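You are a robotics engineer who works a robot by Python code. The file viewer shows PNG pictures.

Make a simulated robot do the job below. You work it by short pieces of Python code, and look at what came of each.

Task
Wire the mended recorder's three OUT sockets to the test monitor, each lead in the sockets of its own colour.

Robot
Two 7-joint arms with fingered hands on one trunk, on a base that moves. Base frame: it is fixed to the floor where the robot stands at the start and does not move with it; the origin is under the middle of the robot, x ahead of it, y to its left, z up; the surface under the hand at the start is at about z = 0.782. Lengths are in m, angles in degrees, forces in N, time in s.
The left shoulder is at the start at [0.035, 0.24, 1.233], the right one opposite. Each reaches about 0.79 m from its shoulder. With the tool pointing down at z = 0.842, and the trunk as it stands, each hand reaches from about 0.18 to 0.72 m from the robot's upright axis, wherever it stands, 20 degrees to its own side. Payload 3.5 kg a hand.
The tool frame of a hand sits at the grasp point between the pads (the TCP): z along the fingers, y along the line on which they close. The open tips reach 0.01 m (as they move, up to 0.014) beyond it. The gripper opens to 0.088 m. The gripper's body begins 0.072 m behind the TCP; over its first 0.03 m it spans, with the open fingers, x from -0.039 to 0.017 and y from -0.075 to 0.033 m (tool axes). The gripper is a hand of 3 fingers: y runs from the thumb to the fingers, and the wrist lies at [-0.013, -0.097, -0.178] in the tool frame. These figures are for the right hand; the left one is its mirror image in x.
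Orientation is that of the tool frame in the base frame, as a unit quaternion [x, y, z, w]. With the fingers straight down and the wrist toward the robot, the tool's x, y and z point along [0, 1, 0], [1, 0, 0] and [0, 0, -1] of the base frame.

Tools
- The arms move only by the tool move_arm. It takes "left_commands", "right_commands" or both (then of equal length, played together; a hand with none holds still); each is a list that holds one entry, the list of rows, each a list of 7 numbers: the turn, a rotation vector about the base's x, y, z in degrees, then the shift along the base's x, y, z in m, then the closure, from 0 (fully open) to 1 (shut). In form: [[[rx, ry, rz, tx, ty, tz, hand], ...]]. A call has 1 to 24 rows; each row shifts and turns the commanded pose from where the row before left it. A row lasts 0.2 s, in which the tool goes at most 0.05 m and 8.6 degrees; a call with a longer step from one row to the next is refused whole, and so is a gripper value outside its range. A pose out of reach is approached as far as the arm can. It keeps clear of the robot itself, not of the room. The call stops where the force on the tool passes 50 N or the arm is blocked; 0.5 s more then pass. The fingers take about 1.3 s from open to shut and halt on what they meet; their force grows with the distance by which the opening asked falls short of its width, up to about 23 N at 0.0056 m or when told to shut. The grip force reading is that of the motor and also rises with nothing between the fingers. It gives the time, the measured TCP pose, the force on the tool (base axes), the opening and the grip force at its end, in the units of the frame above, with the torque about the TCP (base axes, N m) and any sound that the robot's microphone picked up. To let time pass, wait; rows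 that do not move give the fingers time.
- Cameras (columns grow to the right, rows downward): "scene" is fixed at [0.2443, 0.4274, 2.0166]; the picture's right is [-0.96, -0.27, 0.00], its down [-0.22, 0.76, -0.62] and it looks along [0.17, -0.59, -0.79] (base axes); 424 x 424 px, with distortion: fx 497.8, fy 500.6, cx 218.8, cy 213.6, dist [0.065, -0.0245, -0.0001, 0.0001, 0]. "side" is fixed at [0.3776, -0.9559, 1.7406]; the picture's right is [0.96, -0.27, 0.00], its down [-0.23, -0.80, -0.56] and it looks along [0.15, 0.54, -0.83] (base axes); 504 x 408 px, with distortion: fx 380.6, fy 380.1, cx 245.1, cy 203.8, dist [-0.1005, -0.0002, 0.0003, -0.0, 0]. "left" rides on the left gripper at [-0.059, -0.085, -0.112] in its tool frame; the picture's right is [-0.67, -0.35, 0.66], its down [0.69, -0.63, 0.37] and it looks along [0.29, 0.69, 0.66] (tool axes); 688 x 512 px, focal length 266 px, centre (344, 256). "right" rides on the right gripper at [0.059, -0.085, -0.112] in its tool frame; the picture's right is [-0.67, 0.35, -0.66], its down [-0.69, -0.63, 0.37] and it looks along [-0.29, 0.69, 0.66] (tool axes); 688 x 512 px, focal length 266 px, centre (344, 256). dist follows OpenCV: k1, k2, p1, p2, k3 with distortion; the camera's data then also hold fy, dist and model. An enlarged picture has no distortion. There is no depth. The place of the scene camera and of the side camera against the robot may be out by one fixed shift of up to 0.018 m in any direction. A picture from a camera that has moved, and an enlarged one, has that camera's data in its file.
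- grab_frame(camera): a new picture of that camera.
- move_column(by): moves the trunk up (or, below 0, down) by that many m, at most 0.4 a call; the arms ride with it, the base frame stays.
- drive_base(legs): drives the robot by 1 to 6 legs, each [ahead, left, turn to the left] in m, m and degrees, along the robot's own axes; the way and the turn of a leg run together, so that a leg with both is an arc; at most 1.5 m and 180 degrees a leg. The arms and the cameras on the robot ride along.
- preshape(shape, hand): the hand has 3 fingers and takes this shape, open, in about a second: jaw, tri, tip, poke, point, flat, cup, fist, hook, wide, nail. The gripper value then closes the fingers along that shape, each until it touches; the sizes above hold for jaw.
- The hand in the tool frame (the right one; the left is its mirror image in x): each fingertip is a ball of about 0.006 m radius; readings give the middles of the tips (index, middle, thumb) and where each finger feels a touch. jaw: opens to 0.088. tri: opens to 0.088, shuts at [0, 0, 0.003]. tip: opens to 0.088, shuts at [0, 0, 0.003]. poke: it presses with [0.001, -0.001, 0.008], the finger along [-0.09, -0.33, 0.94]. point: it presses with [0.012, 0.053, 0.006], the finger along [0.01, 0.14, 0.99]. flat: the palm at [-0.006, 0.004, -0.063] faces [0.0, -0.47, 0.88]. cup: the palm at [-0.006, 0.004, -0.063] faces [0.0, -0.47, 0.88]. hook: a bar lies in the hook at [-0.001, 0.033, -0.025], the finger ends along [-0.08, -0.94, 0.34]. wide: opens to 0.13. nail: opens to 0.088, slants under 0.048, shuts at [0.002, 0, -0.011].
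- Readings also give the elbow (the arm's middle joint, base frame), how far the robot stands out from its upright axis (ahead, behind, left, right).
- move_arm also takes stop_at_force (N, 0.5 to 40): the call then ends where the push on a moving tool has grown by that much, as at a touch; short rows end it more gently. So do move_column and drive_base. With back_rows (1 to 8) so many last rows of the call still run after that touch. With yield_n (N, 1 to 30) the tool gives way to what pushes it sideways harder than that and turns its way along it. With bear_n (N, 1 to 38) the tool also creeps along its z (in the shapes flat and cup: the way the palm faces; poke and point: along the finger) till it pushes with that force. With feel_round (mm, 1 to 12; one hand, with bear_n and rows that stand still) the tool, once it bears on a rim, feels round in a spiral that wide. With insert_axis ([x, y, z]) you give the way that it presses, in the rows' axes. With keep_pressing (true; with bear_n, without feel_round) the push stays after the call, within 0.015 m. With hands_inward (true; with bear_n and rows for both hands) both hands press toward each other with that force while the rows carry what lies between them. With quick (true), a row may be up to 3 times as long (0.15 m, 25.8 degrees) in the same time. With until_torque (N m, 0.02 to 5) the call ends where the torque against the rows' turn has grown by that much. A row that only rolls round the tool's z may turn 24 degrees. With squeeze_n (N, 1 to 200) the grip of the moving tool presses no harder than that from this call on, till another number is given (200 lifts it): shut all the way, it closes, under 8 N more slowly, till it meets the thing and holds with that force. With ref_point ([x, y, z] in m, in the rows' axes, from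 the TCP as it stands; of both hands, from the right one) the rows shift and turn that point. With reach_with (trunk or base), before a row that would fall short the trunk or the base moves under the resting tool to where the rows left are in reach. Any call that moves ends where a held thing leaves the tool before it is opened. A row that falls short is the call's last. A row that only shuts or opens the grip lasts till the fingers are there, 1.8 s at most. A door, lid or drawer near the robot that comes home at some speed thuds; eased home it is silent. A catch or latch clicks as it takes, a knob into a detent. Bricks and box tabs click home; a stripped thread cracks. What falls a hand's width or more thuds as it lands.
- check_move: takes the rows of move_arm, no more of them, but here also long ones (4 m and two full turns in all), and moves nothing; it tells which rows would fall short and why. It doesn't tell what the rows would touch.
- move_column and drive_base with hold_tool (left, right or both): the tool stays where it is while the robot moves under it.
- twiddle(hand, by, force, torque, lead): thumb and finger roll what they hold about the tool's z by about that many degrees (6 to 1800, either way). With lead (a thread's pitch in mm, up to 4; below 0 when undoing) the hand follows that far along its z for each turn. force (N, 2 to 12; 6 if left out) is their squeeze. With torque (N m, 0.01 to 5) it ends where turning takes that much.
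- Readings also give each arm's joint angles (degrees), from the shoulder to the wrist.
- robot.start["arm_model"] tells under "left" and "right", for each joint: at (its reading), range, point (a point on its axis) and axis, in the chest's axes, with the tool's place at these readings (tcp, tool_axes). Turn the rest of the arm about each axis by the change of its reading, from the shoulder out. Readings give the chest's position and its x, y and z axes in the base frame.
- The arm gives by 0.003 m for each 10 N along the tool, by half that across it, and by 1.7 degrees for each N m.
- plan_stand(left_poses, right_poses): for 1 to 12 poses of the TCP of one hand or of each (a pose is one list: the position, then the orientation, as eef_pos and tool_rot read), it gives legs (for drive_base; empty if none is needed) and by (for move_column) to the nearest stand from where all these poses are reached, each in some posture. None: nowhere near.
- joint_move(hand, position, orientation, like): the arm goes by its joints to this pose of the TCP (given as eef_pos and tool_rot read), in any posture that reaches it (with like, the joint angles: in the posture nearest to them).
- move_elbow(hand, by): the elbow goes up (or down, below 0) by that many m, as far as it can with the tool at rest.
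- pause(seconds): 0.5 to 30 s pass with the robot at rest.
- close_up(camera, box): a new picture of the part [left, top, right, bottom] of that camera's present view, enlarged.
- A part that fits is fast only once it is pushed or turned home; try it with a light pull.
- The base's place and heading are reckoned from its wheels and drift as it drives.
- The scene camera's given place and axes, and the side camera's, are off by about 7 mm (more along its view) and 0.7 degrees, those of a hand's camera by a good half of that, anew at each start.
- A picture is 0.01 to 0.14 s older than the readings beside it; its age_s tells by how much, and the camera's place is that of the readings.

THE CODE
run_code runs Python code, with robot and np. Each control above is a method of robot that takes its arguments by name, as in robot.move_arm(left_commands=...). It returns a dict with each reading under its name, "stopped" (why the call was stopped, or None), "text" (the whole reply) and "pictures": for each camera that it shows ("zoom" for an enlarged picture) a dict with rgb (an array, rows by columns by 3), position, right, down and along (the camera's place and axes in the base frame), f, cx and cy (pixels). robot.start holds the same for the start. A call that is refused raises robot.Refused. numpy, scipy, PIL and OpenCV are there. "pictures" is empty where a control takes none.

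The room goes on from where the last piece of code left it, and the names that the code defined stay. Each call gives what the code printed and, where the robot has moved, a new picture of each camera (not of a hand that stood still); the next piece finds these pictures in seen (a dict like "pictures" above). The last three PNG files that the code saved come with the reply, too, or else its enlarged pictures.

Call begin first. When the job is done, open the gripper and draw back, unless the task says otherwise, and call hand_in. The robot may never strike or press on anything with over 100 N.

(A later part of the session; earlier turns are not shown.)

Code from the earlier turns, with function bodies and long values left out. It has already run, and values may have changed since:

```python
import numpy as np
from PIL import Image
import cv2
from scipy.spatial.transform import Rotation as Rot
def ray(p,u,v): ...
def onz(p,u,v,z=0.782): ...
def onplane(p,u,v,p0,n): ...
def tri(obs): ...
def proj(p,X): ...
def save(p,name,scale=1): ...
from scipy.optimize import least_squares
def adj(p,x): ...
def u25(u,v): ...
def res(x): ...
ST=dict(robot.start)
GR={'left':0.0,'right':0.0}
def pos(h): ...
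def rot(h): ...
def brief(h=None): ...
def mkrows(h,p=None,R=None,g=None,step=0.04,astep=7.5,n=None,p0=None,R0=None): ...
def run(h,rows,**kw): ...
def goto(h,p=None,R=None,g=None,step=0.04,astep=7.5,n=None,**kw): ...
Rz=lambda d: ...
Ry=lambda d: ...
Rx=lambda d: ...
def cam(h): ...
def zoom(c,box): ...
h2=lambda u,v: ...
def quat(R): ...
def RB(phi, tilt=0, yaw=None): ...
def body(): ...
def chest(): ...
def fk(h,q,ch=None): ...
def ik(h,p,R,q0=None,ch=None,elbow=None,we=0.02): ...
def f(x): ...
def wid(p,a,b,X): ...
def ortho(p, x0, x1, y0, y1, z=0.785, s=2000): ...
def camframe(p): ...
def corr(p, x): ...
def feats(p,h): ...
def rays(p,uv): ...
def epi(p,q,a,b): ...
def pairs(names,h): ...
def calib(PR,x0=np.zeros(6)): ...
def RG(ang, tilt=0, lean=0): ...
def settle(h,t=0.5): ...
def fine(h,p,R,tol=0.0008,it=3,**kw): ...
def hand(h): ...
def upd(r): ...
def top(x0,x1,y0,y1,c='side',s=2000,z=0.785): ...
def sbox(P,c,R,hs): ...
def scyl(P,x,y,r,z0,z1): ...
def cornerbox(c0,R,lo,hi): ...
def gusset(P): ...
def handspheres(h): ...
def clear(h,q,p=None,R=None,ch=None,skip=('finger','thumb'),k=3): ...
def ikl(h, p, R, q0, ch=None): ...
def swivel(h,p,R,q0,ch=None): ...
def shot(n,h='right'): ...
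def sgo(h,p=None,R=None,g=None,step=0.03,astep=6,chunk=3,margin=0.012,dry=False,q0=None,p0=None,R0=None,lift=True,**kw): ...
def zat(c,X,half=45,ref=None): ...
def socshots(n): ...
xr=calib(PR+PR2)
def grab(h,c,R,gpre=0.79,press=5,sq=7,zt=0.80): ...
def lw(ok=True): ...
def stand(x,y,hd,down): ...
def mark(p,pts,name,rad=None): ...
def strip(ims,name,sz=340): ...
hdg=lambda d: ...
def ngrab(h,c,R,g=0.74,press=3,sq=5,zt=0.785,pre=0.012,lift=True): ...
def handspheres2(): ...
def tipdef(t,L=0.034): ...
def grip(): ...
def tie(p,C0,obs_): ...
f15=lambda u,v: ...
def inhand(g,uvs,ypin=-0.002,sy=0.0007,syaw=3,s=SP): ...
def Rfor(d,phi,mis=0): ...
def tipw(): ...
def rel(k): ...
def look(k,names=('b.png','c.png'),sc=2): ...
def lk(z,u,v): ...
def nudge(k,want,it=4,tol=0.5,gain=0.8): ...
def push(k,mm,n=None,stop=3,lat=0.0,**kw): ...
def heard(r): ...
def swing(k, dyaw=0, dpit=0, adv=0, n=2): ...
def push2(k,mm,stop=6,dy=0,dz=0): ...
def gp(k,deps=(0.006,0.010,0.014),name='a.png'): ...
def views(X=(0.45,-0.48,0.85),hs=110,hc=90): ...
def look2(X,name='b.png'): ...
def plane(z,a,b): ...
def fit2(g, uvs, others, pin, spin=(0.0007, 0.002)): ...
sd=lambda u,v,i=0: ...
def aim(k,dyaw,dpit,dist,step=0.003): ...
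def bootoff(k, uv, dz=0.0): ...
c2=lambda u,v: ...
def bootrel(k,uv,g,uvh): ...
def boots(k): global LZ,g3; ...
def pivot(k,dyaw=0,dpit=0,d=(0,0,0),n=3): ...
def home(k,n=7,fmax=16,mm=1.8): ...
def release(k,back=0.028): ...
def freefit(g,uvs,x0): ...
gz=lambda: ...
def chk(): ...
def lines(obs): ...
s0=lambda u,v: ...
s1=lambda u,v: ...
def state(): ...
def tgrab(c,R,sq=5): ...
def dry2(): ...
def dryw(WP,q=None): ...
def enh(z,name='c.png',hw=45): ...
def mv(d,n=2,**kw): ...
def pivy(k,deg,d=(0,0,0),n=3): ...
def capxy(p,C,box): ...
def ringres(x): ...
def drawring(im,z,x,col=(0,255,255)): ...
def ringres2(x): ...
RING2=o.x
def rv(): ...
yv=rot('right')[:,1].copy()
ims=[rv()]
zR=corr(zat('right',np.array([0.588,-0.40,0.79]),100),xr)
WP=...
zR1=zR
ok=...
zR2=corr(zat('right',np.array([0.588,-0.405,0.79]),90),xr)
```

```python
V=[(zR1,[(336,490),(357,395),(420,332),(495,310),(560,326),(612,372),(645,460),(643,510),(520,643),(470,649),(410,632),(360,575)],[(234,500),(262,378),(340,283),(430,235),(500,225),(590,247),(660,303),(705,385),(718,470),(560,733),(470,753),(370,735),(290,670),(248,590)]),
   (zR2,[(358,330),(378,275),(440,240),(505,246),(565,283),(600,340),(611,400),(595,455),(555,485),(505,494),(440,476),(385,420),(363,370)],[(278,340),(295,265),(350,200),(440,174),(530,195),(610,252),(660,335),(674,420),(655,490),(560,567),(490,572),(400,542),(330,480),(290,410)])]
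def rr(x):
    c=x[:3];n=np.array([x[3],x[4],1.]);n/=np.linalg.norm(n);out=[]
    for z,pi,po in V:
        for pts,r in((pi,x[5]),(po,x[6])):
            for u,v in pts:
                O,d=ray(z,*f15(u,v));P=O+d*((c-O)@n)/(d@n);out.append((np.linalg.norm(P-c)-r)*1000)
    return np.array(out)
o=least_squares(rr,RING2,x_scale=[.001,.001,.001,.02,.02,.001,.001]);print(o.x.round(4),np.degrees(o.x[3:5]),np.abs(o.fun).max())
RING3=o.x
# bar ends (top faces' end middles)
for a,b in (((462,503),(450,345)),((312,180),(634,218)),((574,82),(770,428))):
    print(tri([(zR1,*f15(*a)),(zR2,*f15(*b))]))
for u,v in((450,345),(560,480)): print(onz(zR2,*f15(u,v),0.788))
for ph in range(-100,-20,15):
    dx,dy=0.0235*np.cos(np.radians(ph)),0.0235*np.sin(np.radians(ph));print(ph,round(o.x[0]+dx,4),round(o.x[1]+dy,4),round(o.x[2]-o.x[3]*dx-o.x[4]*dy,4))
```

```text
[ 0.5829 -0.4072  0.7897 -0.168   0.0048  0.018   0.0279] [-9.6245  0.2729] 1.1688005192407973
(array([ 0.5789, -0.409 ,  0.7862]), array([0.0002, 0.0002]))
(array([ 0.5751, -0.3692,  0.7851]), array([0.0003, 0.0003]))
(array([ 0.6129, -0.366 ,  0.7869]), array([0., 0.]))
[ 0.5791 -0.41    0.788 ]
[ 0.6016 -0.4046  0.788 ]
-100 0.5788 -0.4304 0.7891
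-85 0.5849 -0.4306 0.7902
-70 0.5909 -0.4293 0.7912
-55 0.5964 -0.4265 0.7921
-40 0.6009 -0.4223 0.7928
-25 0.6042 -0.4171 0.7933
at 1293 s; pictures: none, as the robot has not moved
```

```python
Rr=RG(198)
run('right',[[0,0,0,0,0,0,0.84]]*2);hand('right')
ti=np.array(ST['right_fingertips'][0])
bi=np.array([0.5829+0.0098*np.cos(np.radians(-72)),-0.4072+0.0098*np.sin(np.radians(-72)),0.803])
pr=bi-Rr@ti
ok=sgo('right',pr+[0,0,0.01],Rr,step=0.01,lift=False,stop_at_force=3)
fine('right',pr,Rr,it=2,step=0.004)
def ringview(x,name=None,hw=75):
    z=corr(zat('right',np.array([0.590,-0.415,0.79]),hw),xr);im=z['rgb'].copy();drawring(im,z,x)
    for t in (0,2):
        P=pos('right')+rot('right')@np.array(ST['right_fingertips'][t]);uv=proj(z,P);cv2.drawMarker(im,(int(uv[0]),int(uv[1])),(0,255,0),0,10,1)
        uv=proj(z,[P[0],P[1],0.789]);cv2.drawMarker(im,(int(uv[0]),int(uv[1])),(255,0,255),0,10,1)
    if name: Image.fromarray(im).resize((1032,768),Image.BICUBIC).save(name)
    return im
ringview(RING3,'c.png');hand('right')
views((0.59,-0.42,0.79),28,24)
```

```text
right p [ 0.5973 -0.4284  0.8516] w 0.0151 gf 0.0 F [0.12, 0.11, -0.29] [0.4, -0.2, 0.2] 
   tips [[0.0, 0.013, 0.0034], [-0.0077, -0.0026, -0.0402], [0.0002, -0.013, 0.0024]] 
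   touch None
right at [ 0.5878 -0.431   0.8154] q [  59.   57.  -39.   49.  145. -116.  -66.] el [0.343, -0.5102, 1.0301] worst (0.068, 'palm', 'mag') now (0.069, 'palm', 'mag')
fine err [ 0.8456 -1.2841 -2.1   ]
right p [ 0.5891 -0.4276  0.8085] w 0.0148 gf 0.0 F None [-0.6, 0.2, -0.5] 
   tips [[0.0, 0.013, 0.0034], [-0.0077, -0.0026, -0.0402], [-0.0002, -0.0128, 0.0028]] 
   touch None
at 1300 s; pictures: scene, right, side, c.png, b.png
```

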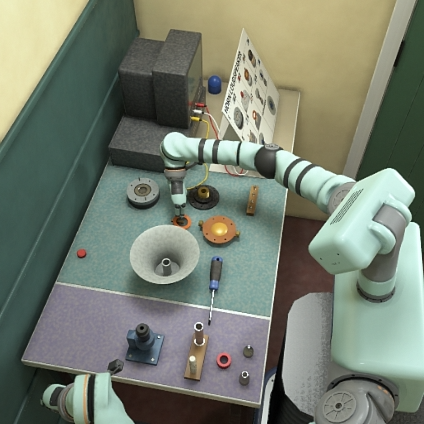

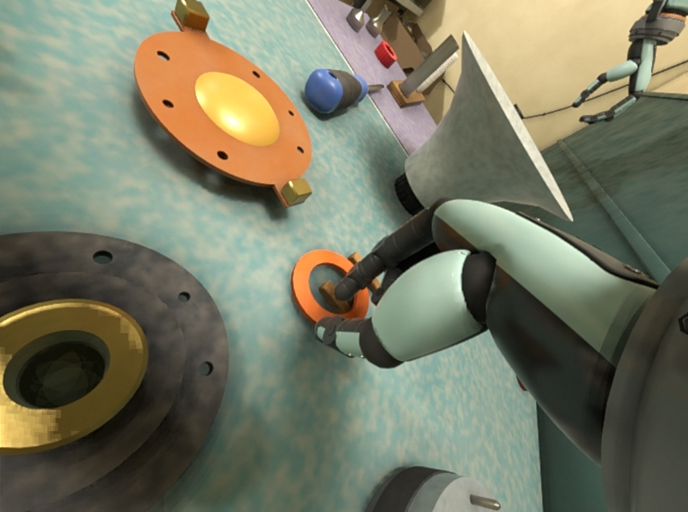

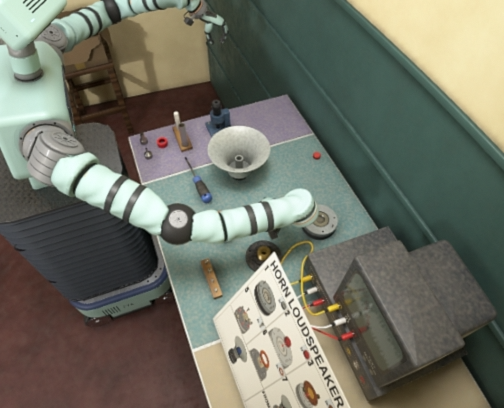

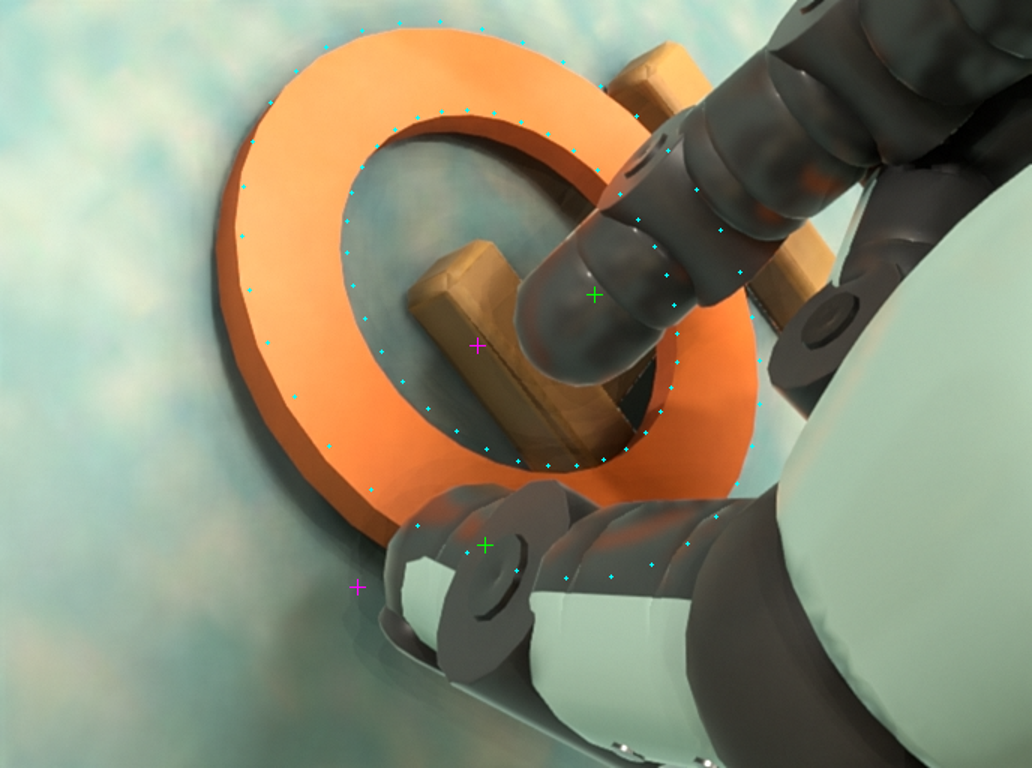

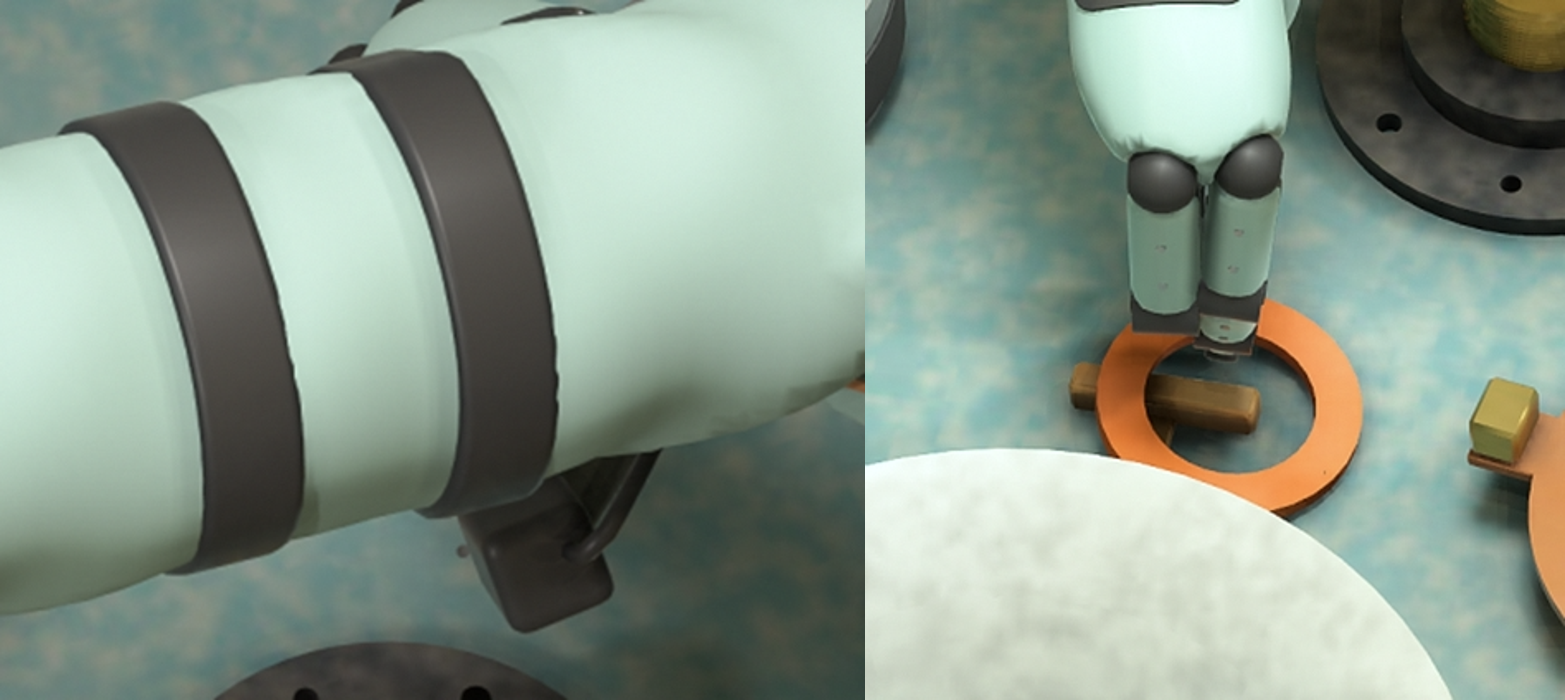

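```python
yv=Rr[:,1].copy()
run('right',[[0,0,0,*(-yv*0.001+[0.0002,0,-0.0025]),GR['right']]]*2)
r=run('right',[[0,0,0,0,0,-0.001,GR['right']]]*14,stop_at_force=1.3);settle('right');hand('right')
print([ (pos('right')+rot('right')@np.array(ST['right_fingertips'][t])).round(4) for t in (0,2)])
ringview(RING3,'c.png')
views((0.59,-0.42,0.79),28,24)
```

```text
stopped: stopped in row 12 (right hand): the force on the tool changed by as much as was asked; the commanded pose now lies on the row's line, as far along as the tool got
right p [ 0.5906 -0.4301  0.794 ] w 0.0131 gf 0.0 F [-0.14, -2.03, 1.54] [0.2, -1.6, 1.7] 
   tips [[-0.0006, 0.0127, 0.0041], [-0.0077, -0.0026, -0.0395], [-0.0002, -0.0128, 0.0028]] 
   touch [[-0.0017, 0.0176, 0.0043], None, None]
[array([ 0.5872, -0.4178,  0.7899]), array([ 0.5947, -0.4422,  0.7912])]
at 1304 s; pictures: scene, right, side, c.png, b.png
```

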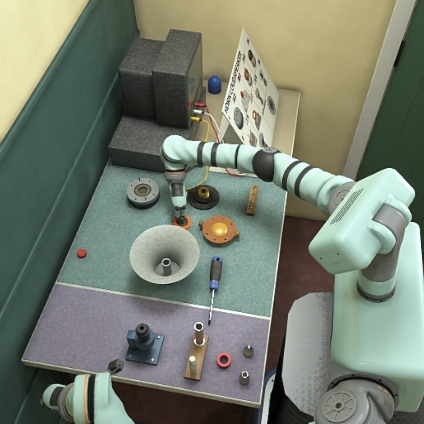

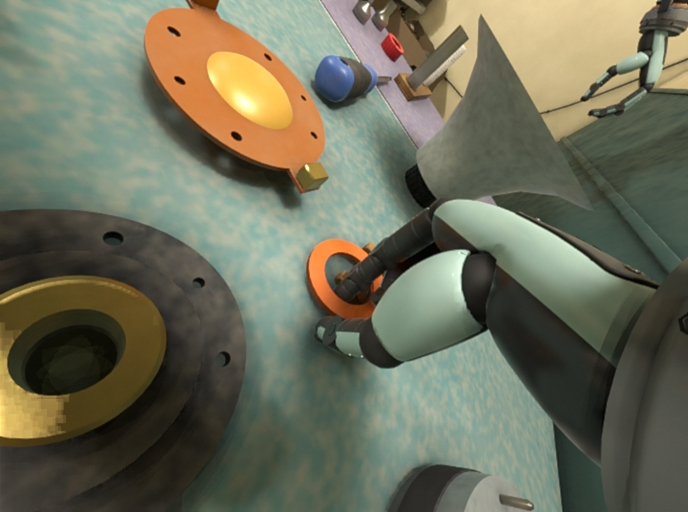

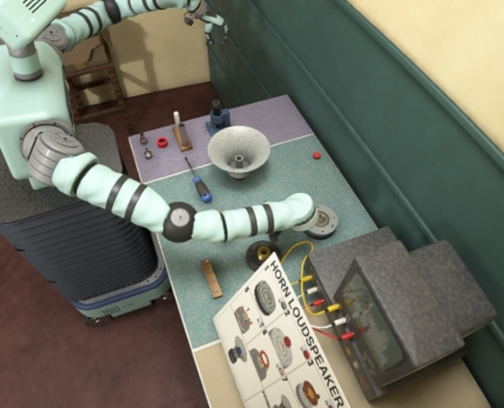

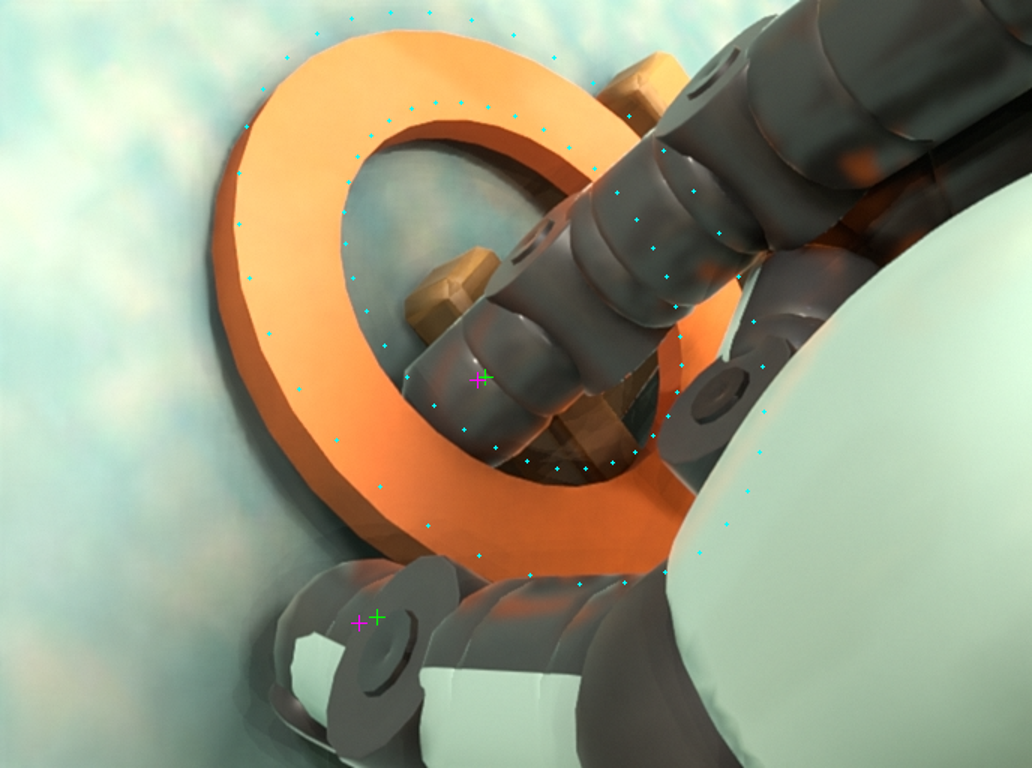

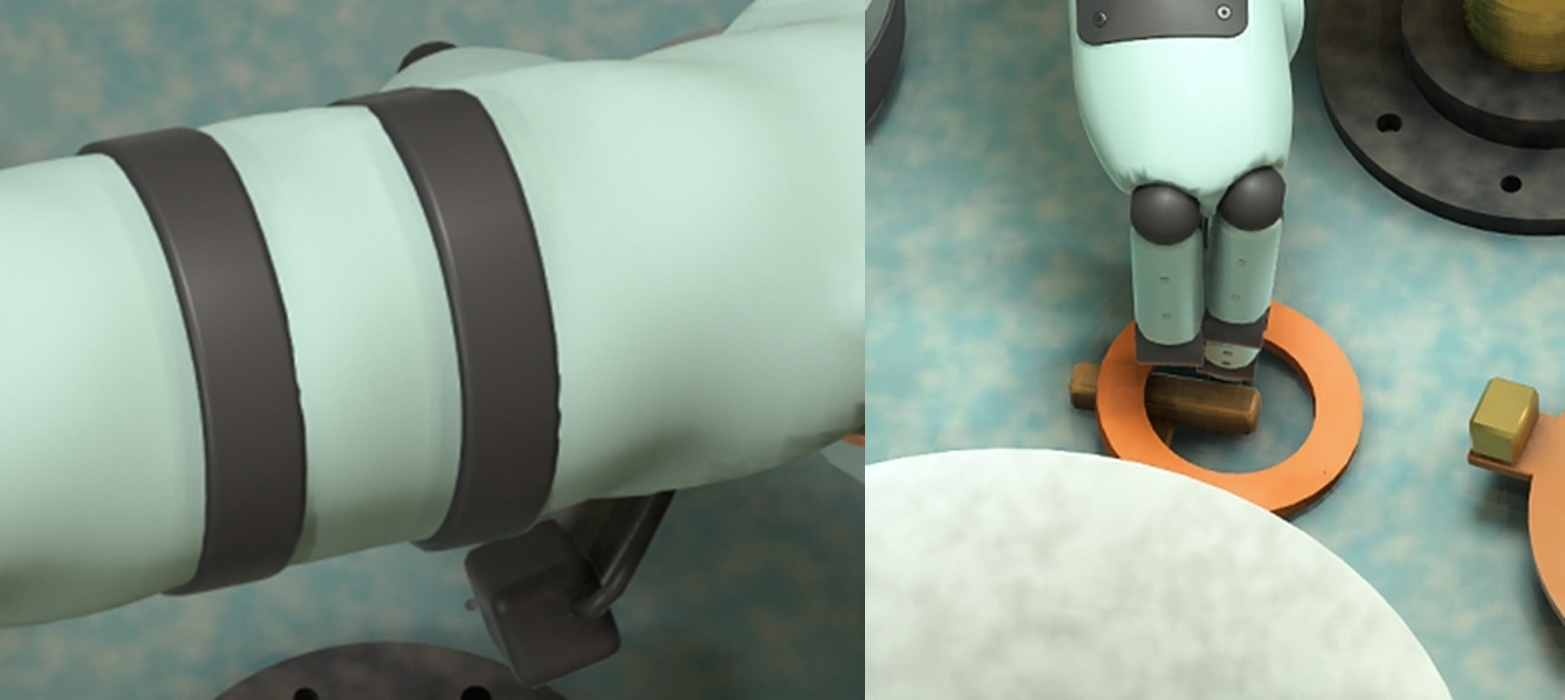

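```python
run('right',[[0,0,0,*(-yv*0.001),GR['right']]]*3);settle('right');hand('right')
r=run('right',[[0,0,0,0,0,-0.0007,GR['right']]]*5,stop_at_force=1.3);settle('right');hand('right')
print([ (pos('right')+rot('right')@np.array(ST['right_fingertips'][t])).round(4) for t in (0,2)])
ringview(RING3,'c.png')
```

```text
right p [ 0.5908 -0.4337  0.7935] w 0.0166 gf 0.1 F [-0.33, -1.77, 0.55] [-0.6, -1.2, 0.5] 
   tips [[-0.0005, 0.0136, 0.0027], [-0.0077, -0.0026, -0.0395], [-0.0003, -0.0139, 0.0021]] 
   touch [[-0.0032, 0.02, 0.004], None, None]
stopped: stopped in row 3 (right hand): the force on the tool changed by as much as was asked; the commanded pose now lies on the row's line, as far along as the tool got
right p [ 0.591  -0.4342  0.7934] w 0.0152 gf 0.1 F [0.16, 0.0, 0.09] [-0.1, -0.4, 0.2] 
   tips [[0.001, 0.0129, 0.0029], [-0.0077, -0.0026, -0.0395], [-0.0003, -0.0139, 0.0021]] 
   touch None
[array([ 0.586 , -0.4222,  0.7905]), array([ 0.5956, -0.4473,  0.7913])]
at 1307 s; pictures: scene, side, c.png
```

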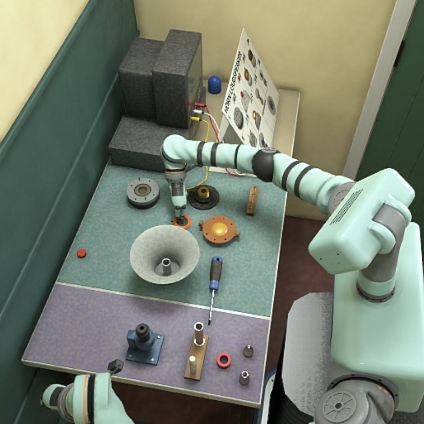

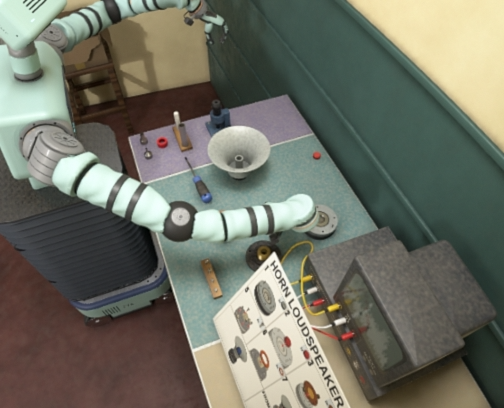

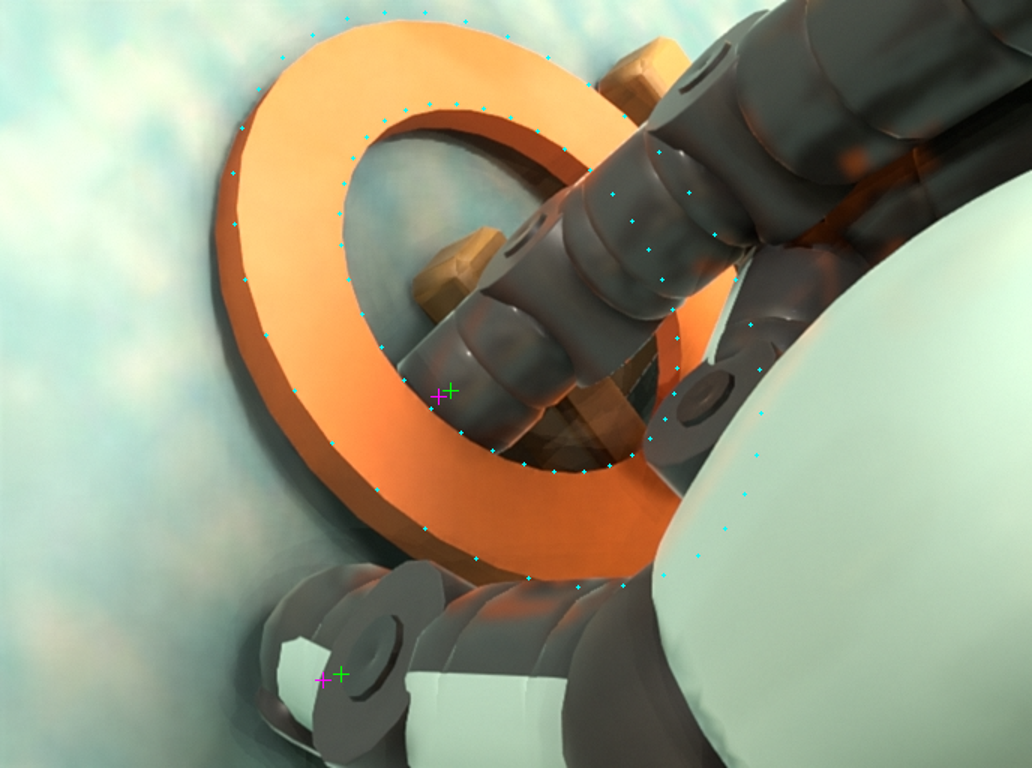

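```python
r=run('right',[[0,0,0,*(-yv*0.0002+[0,0,-0.0007]),GR['right']]]*5,stop_at_force=1.3);settle('right');hand('right')
print([ (pos('right')+rot('right')@np.array(ST['right_fingertips'][t])).round(4) for t in (0,2)])
ims=[rv()]
run('right',[[0,0,0,0,0,0,1.0]]*3,squeeze_n=4);run('right',[[0,0,0,0,0,0,1.0]]*3);hand('right');ims.append(rv())
print([ (pos('right')+rot('right')@np.array(ST['right_fingertips'][t])).round(4) for t in (0,2)])
strip(ims,'a.png',700)
```

```text
stopped: stopped in row 3 (right hand): the force on the tool changed by as much as was asked; the commanded pose now lies on the row's line, as far along as the tool got
right p [ 0.5911 -0.4339  0.7933] w 0.0151 gf 0.1 F [0.29, 0.34, 0.01] [0.3, -0.9, 0.1] 
   tips [[0.001, 0.0129, 0.0029], [-0.0077, -0.0026, -0.0395], [-0.0003, -0.0139, 0.0021]] 
   touch None
[array([ 0.5861, -0.4219,  0.7904]), array([ 0.5957, -0.447 ,  0.7912])]
right p [ 0.591  -0.434   0.7934] w 0.0053 gf 3.9 F [-0.11, 0.16, 0.34] [0.2, 0.1, -0.3] 
   tips [[0.001, 0.0082, 0.0021], [-0.0068, -0.0032, -0.0465], [-0.0002, -0.0099, 0.0028]] 
   touch [[0.0012, 0.0049, 0.003], None, [0.0013, -0.0049, 0.0032]]
[array([ 0.5875, -0.4265,  0.7913]), array([ 0.5942, -0.4434,  0.7906])]
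at 1310 s; pictures: scene, right, side, a.png
```

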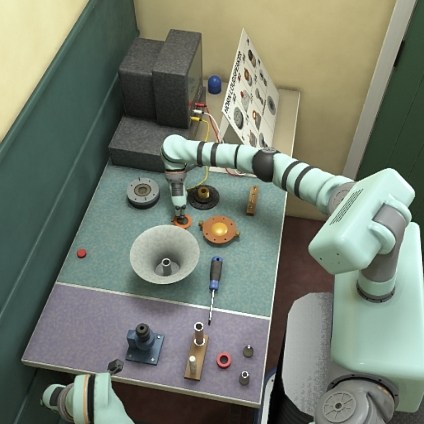

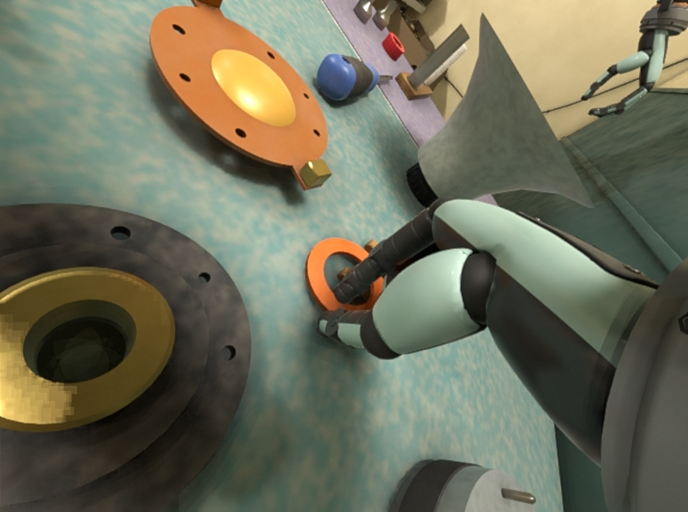

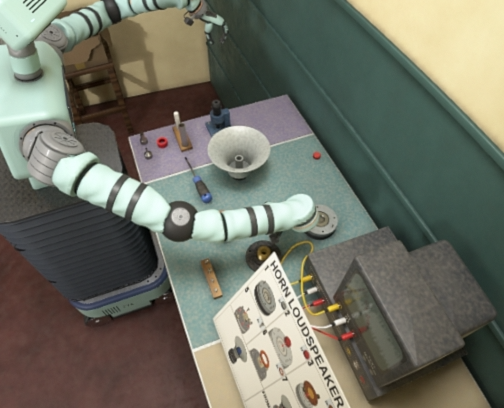

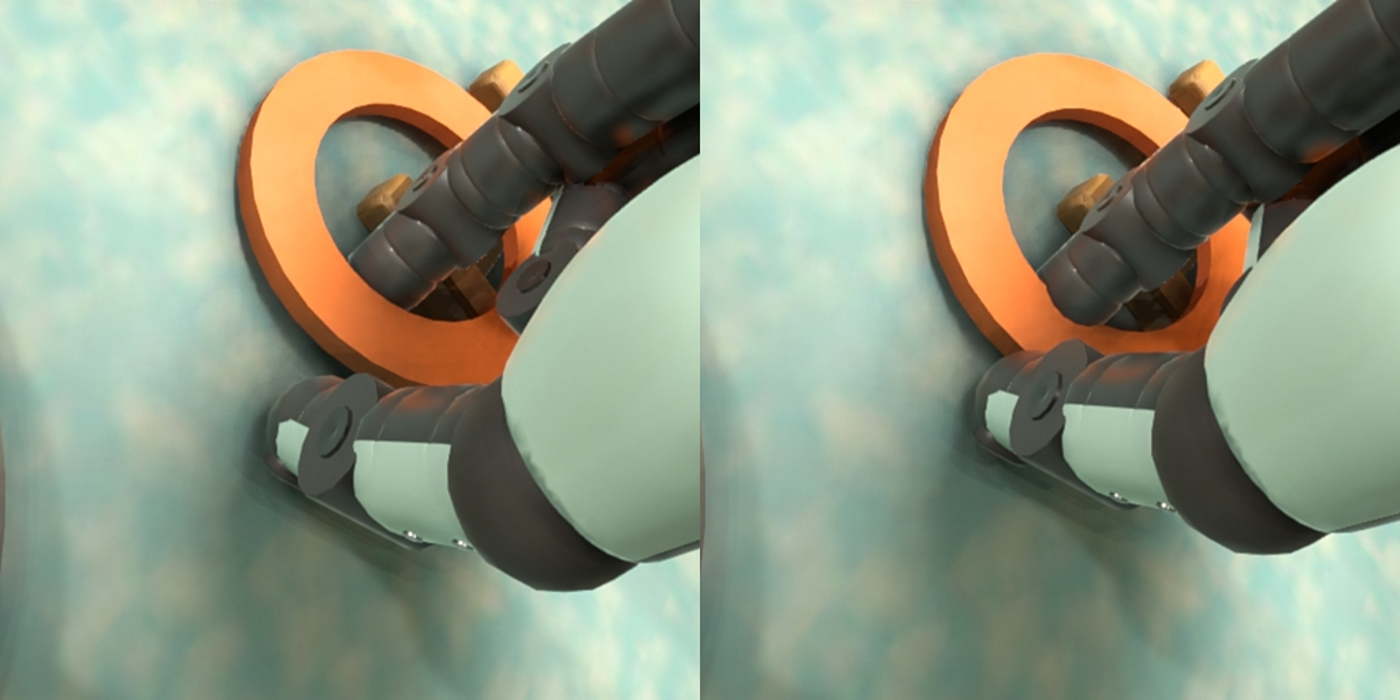

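```python
ims=[]
for i in range(3):
    r=run('right',[[0,0,0,0,0,0.001,1.0]]*3);settle('right');hand('right');ims.append(rv())
    if r['stopped'] or ST['right_width']<0.003 or ST['right_touch'] is None: break
strip(ims,'a.png',550)
views((0.59,-0.42,0.79),28,24)
```

```text
right p [ 0.5906 -0.4333  0.7948] w 0.0053 gf 3.7 F [0.13, -0.21, 0.06] [0.2, 0.2, 0.2] 
   tips [[0.001, 0.0082, 0.0021], [-0.0068, -0.0032, -0.0465], [-0.0002, -0.0099, 0.0028]] 
   touch [[0.0013, 0.0054, 0.0021], None, [0.001, -0.0052, 0.0032]]
right p [ 0.5898 -0.4334  0.7989] w 0.0053 gf 3.7 F [0.02, 0.16, -0.33] [0.6, 0.1, 0.1] 
   tips [[0.001, 0.0082, 0.0021], [-0.0068, -0.0032, -0.0465], [-0.0002, -0.0099, 0.0028]] 
   touch [[0.0009, 0.0052, 0.0024], None, [0.0008, -0.0046, 0.0025]]
right p [ 0.5907 -0.4316  0.8019] w 0.0053 gf 4.1 F [-0.38, 0.25, -0.15] [0.0, 0.3, 0.3] 
   tips [[0.001, 0.0082, 0.0021], [-0.0068, -0.0032, -0.0465], [-0.0002, -0.0099, 0.0028]] 
   touch [[0.0012, 0.0051, 0.0026], None, [0.0008, -0.0047, 0.003]]
at 1314 s; pictures: scene, right, side, a.png, b.png
```

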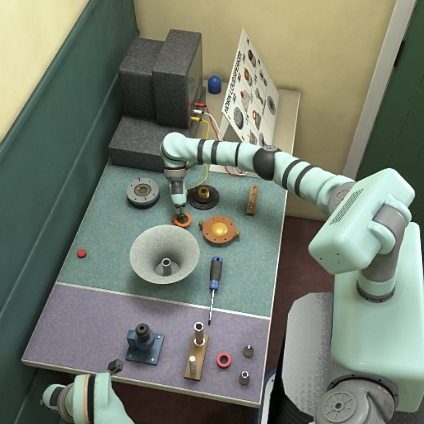

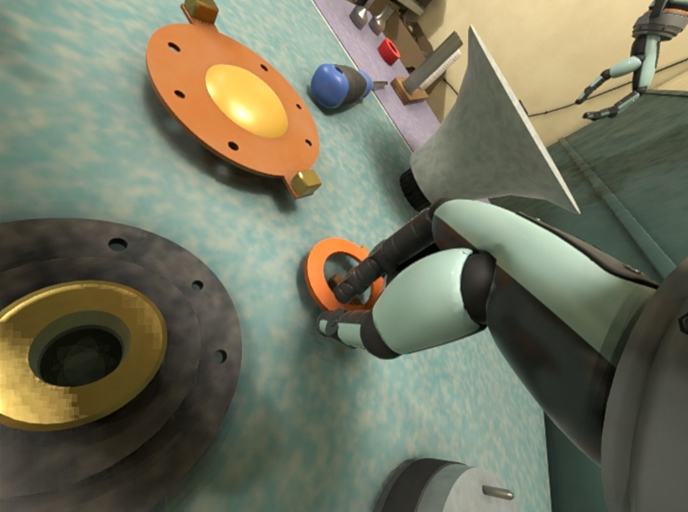

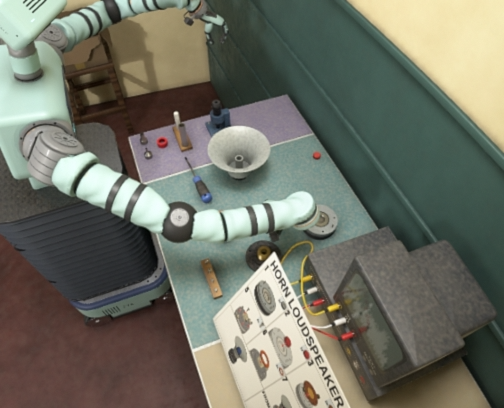

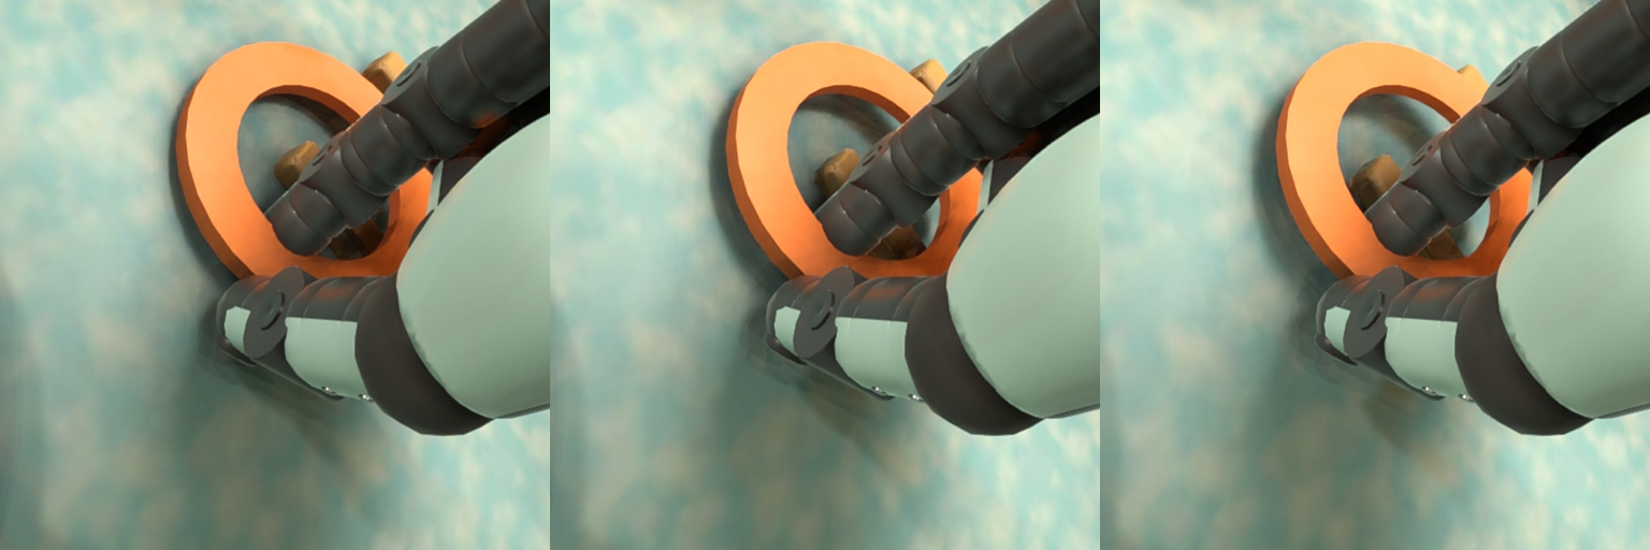

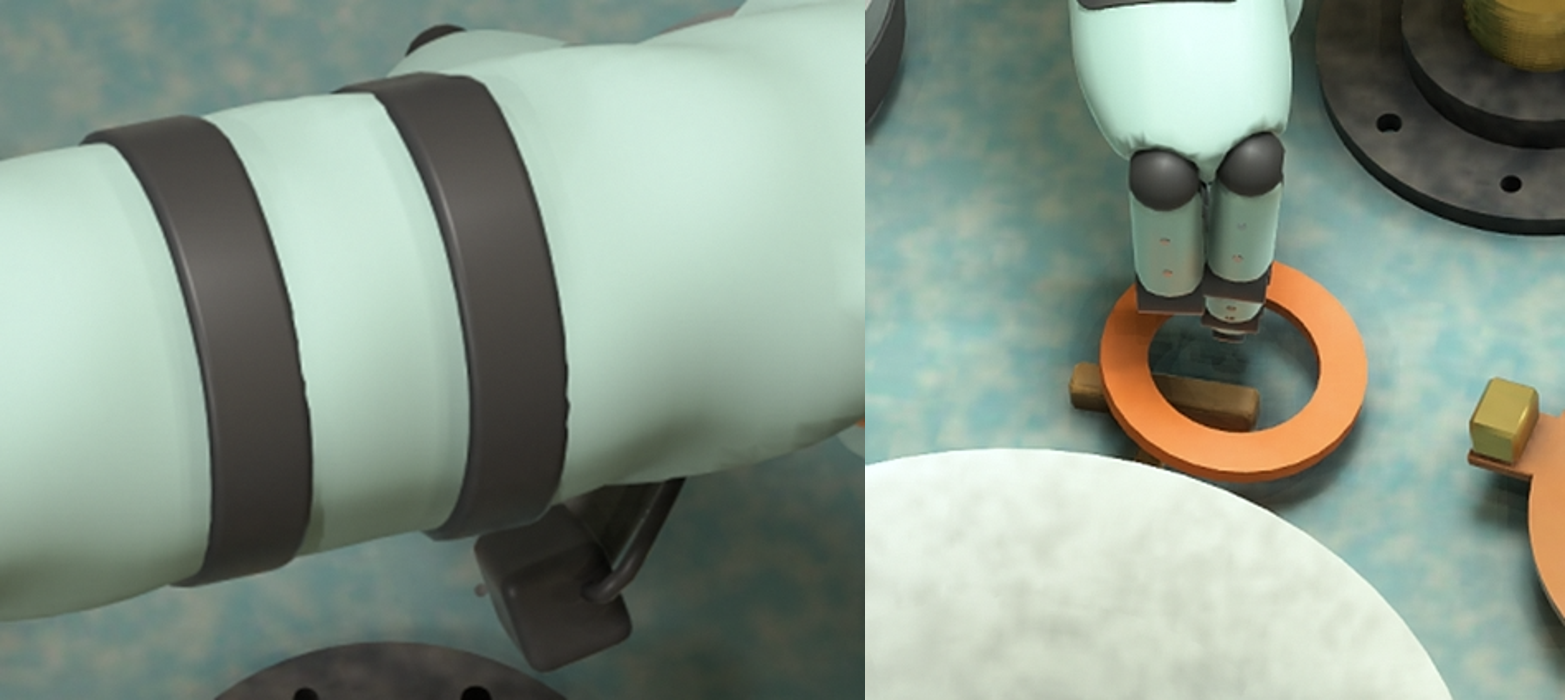

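```python
R0=rot('right');cT=np.array([0.001,0.0232,0.0035])
Rl=Rot.from_rotvec([0,np.radians(9),0]).as_matrix()@Rr
cw=np.array([0.5958,-0.3878,0.799])
ok=sgo('right',pos('right')+[0,0,0.003],R0,step=0.002,lift=False)
ok=sgo('right',cw-Rl@cT,Rl,step=0.004,astep=1.5,lift=False,stop_at_force=3)
settle('right');hand('right');print(pos('right')+rot('right')@cT)
zR2=corr(zat('right',np.array([0.596,-0.392,0.79]),75),xr)
Image.fromarray(zR2['rgb']).resize((1032,768),Image.BICUBIC).save('c.png')
views((0.596,-0.39,0.79),28,24)
```

```text
right at [ 0.5915 -0.4328  0.8031] q [  59.   55.  -39.   45.  144. -116.  -68.] el [0.3445, -0.5034, 1.0266] worst (0.057, 'palm', 'mag') now (0.057, 'palm', 'mag')
HALT before [ 0.6044 -0.4096  0.8012] (0.035, 'palm', 'mag') ik 0.0534 [  70.   43.  -39.   22.  145. -132.  -63.]
right p [ 0.6011 -0.4117  0.8038] w 0.0062 gf 3.6 F [-0.14, -0.11, -0.05] [0.9, -0.4, 0.3] 
   tips [[0.0012, 0.0099, 0.0034], [-0.0068, -0.0032, -0.0465], [0.0009, -0.0083, 0.0024]] 
   touch [[0.0008, 0.0057, 0.0036], None, [0.0008, -0.0046, 0.0037]]
[ 0.5926 -0.39    0.8015]
at 1318 s; pictures: scene, right, side, c.png, b.png
```

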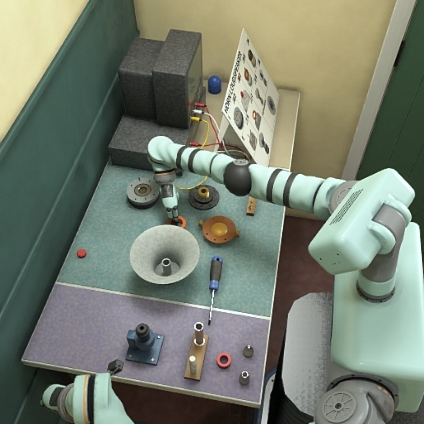

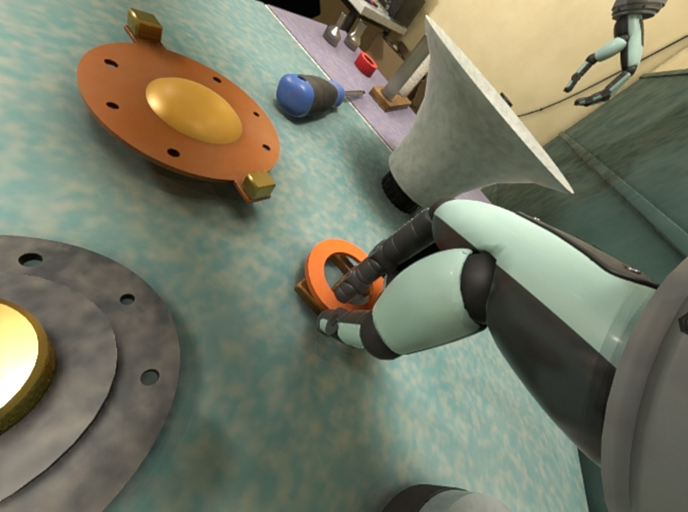

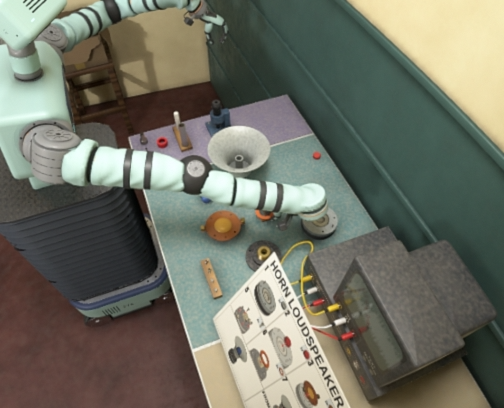

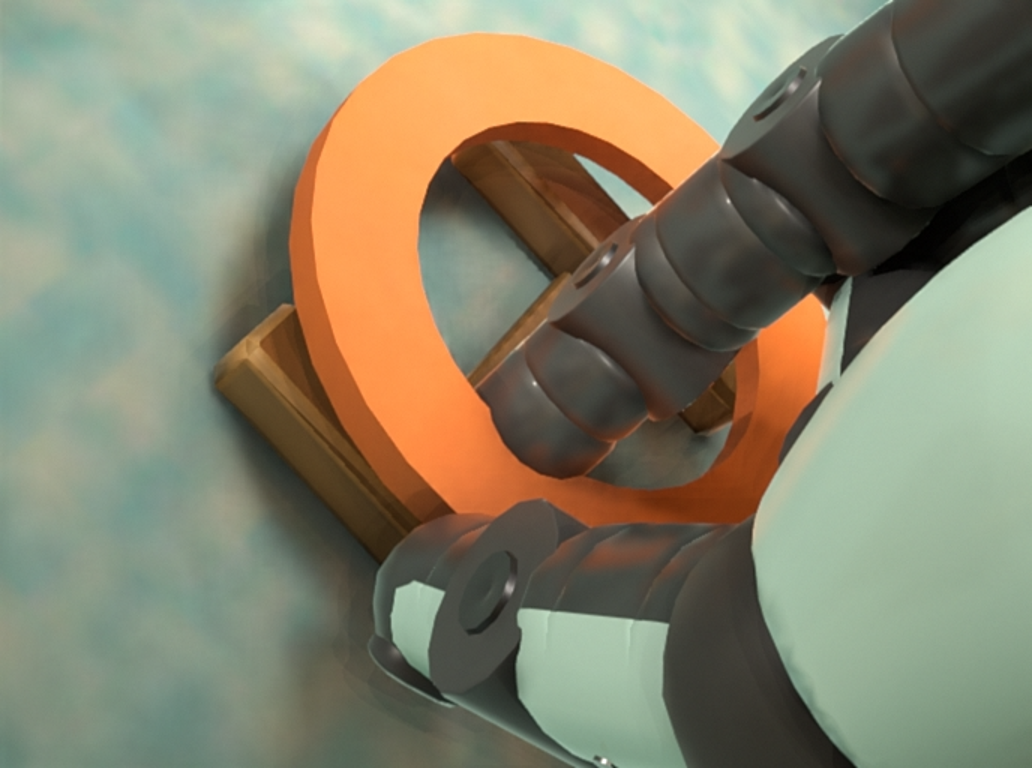

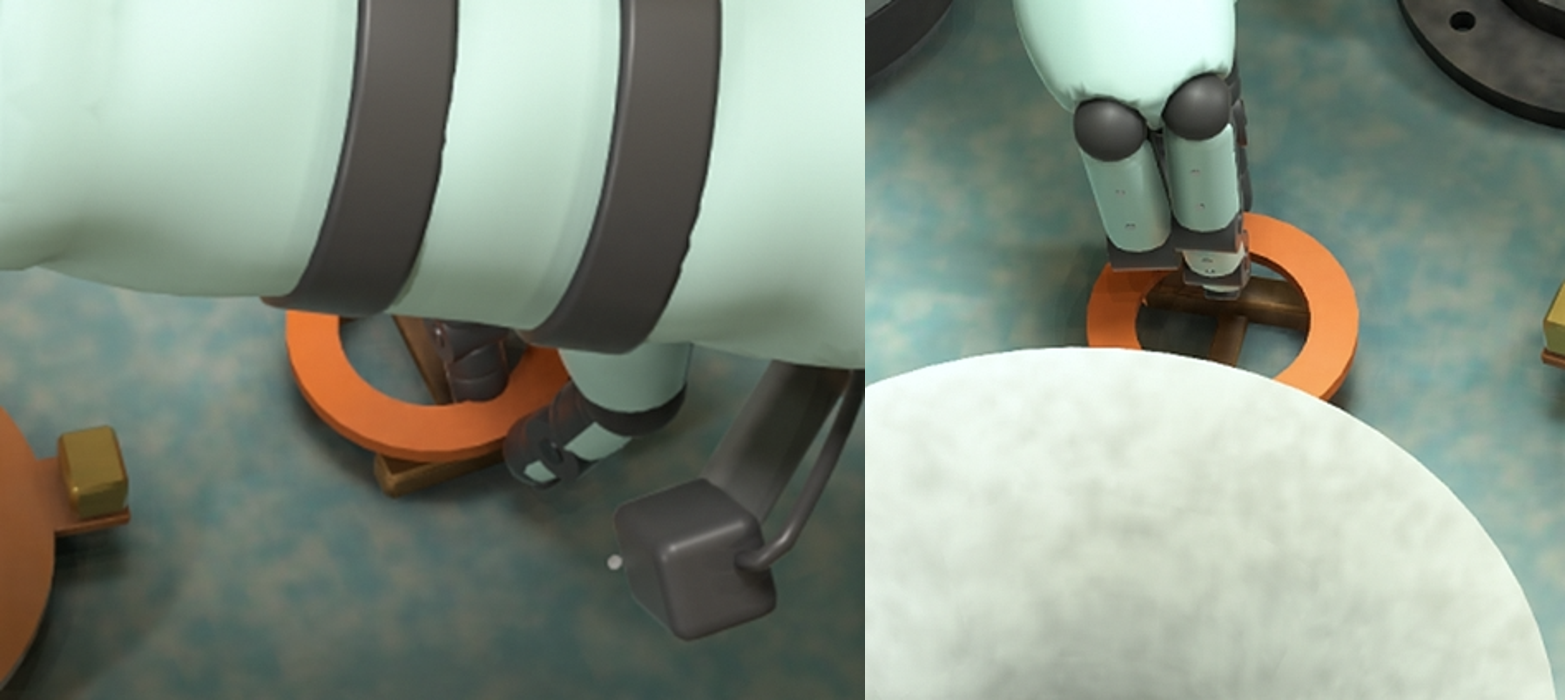

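```python
r=robot.move_column(by=-0.045,hold_tool='both');upd(r);body();print(r['stopped'],ST['right_elbow'],ST['right_joint angles']);hand('right')
cw=np.array([0.5958,-0.3880,0.797])
ok=sgo('right',cw-Rl@cT,Rl,step=0.003,astep=1.5,lift=False,stop_at_force=3)
settle('right');print(pos('right')+rot('right')@cT)
zR2=corr(zat('right',np.array([0.596,-0.392,0.79]),75),xr)
Image.fromarray(zR2['rgb']).resize((1032,768),Image.BICUBIC).save('c.png')
views((0.596,-0.39,0.79),28,24)
```

```text
base [0.0104, -0.1014, 5.4] chest [0.0401, -0.0966, 1.1183] tilt 10.3 travel [-0.197, 0.258] out [0.669, 0.245, 0.523, 0.518]
None [0.4012, -0.4035, 1.0513] [75.9, 39.0, -46.5, 5.9, 147.7, -130.4, -73.3]
right p [ 0.6011 -0.4118  0.8037] w 0.0062 gf 4.4 F None [0.2, -0.4, -0.2] 
   tips [[0.0012, 0.0099, 0.0034], [-0.0068, -0.0032, -0.0465], [0.0009, -0.0083, 0.0024]] 
   touch [[0.0014, 0.0044, 0.003], None, [0.001, -0.0046, 0.0029]]
HALT before [ 0.6044 -0.4098  0.7992] (0.034, 'palm', 'mag') ik 0.0135 [  64.   47.  -35.   35.  144. -130.  -57.]
[ 0.5929 -0.39    0.8021]
at 1319 s; pictures: scene, side, c.png, b.png
```

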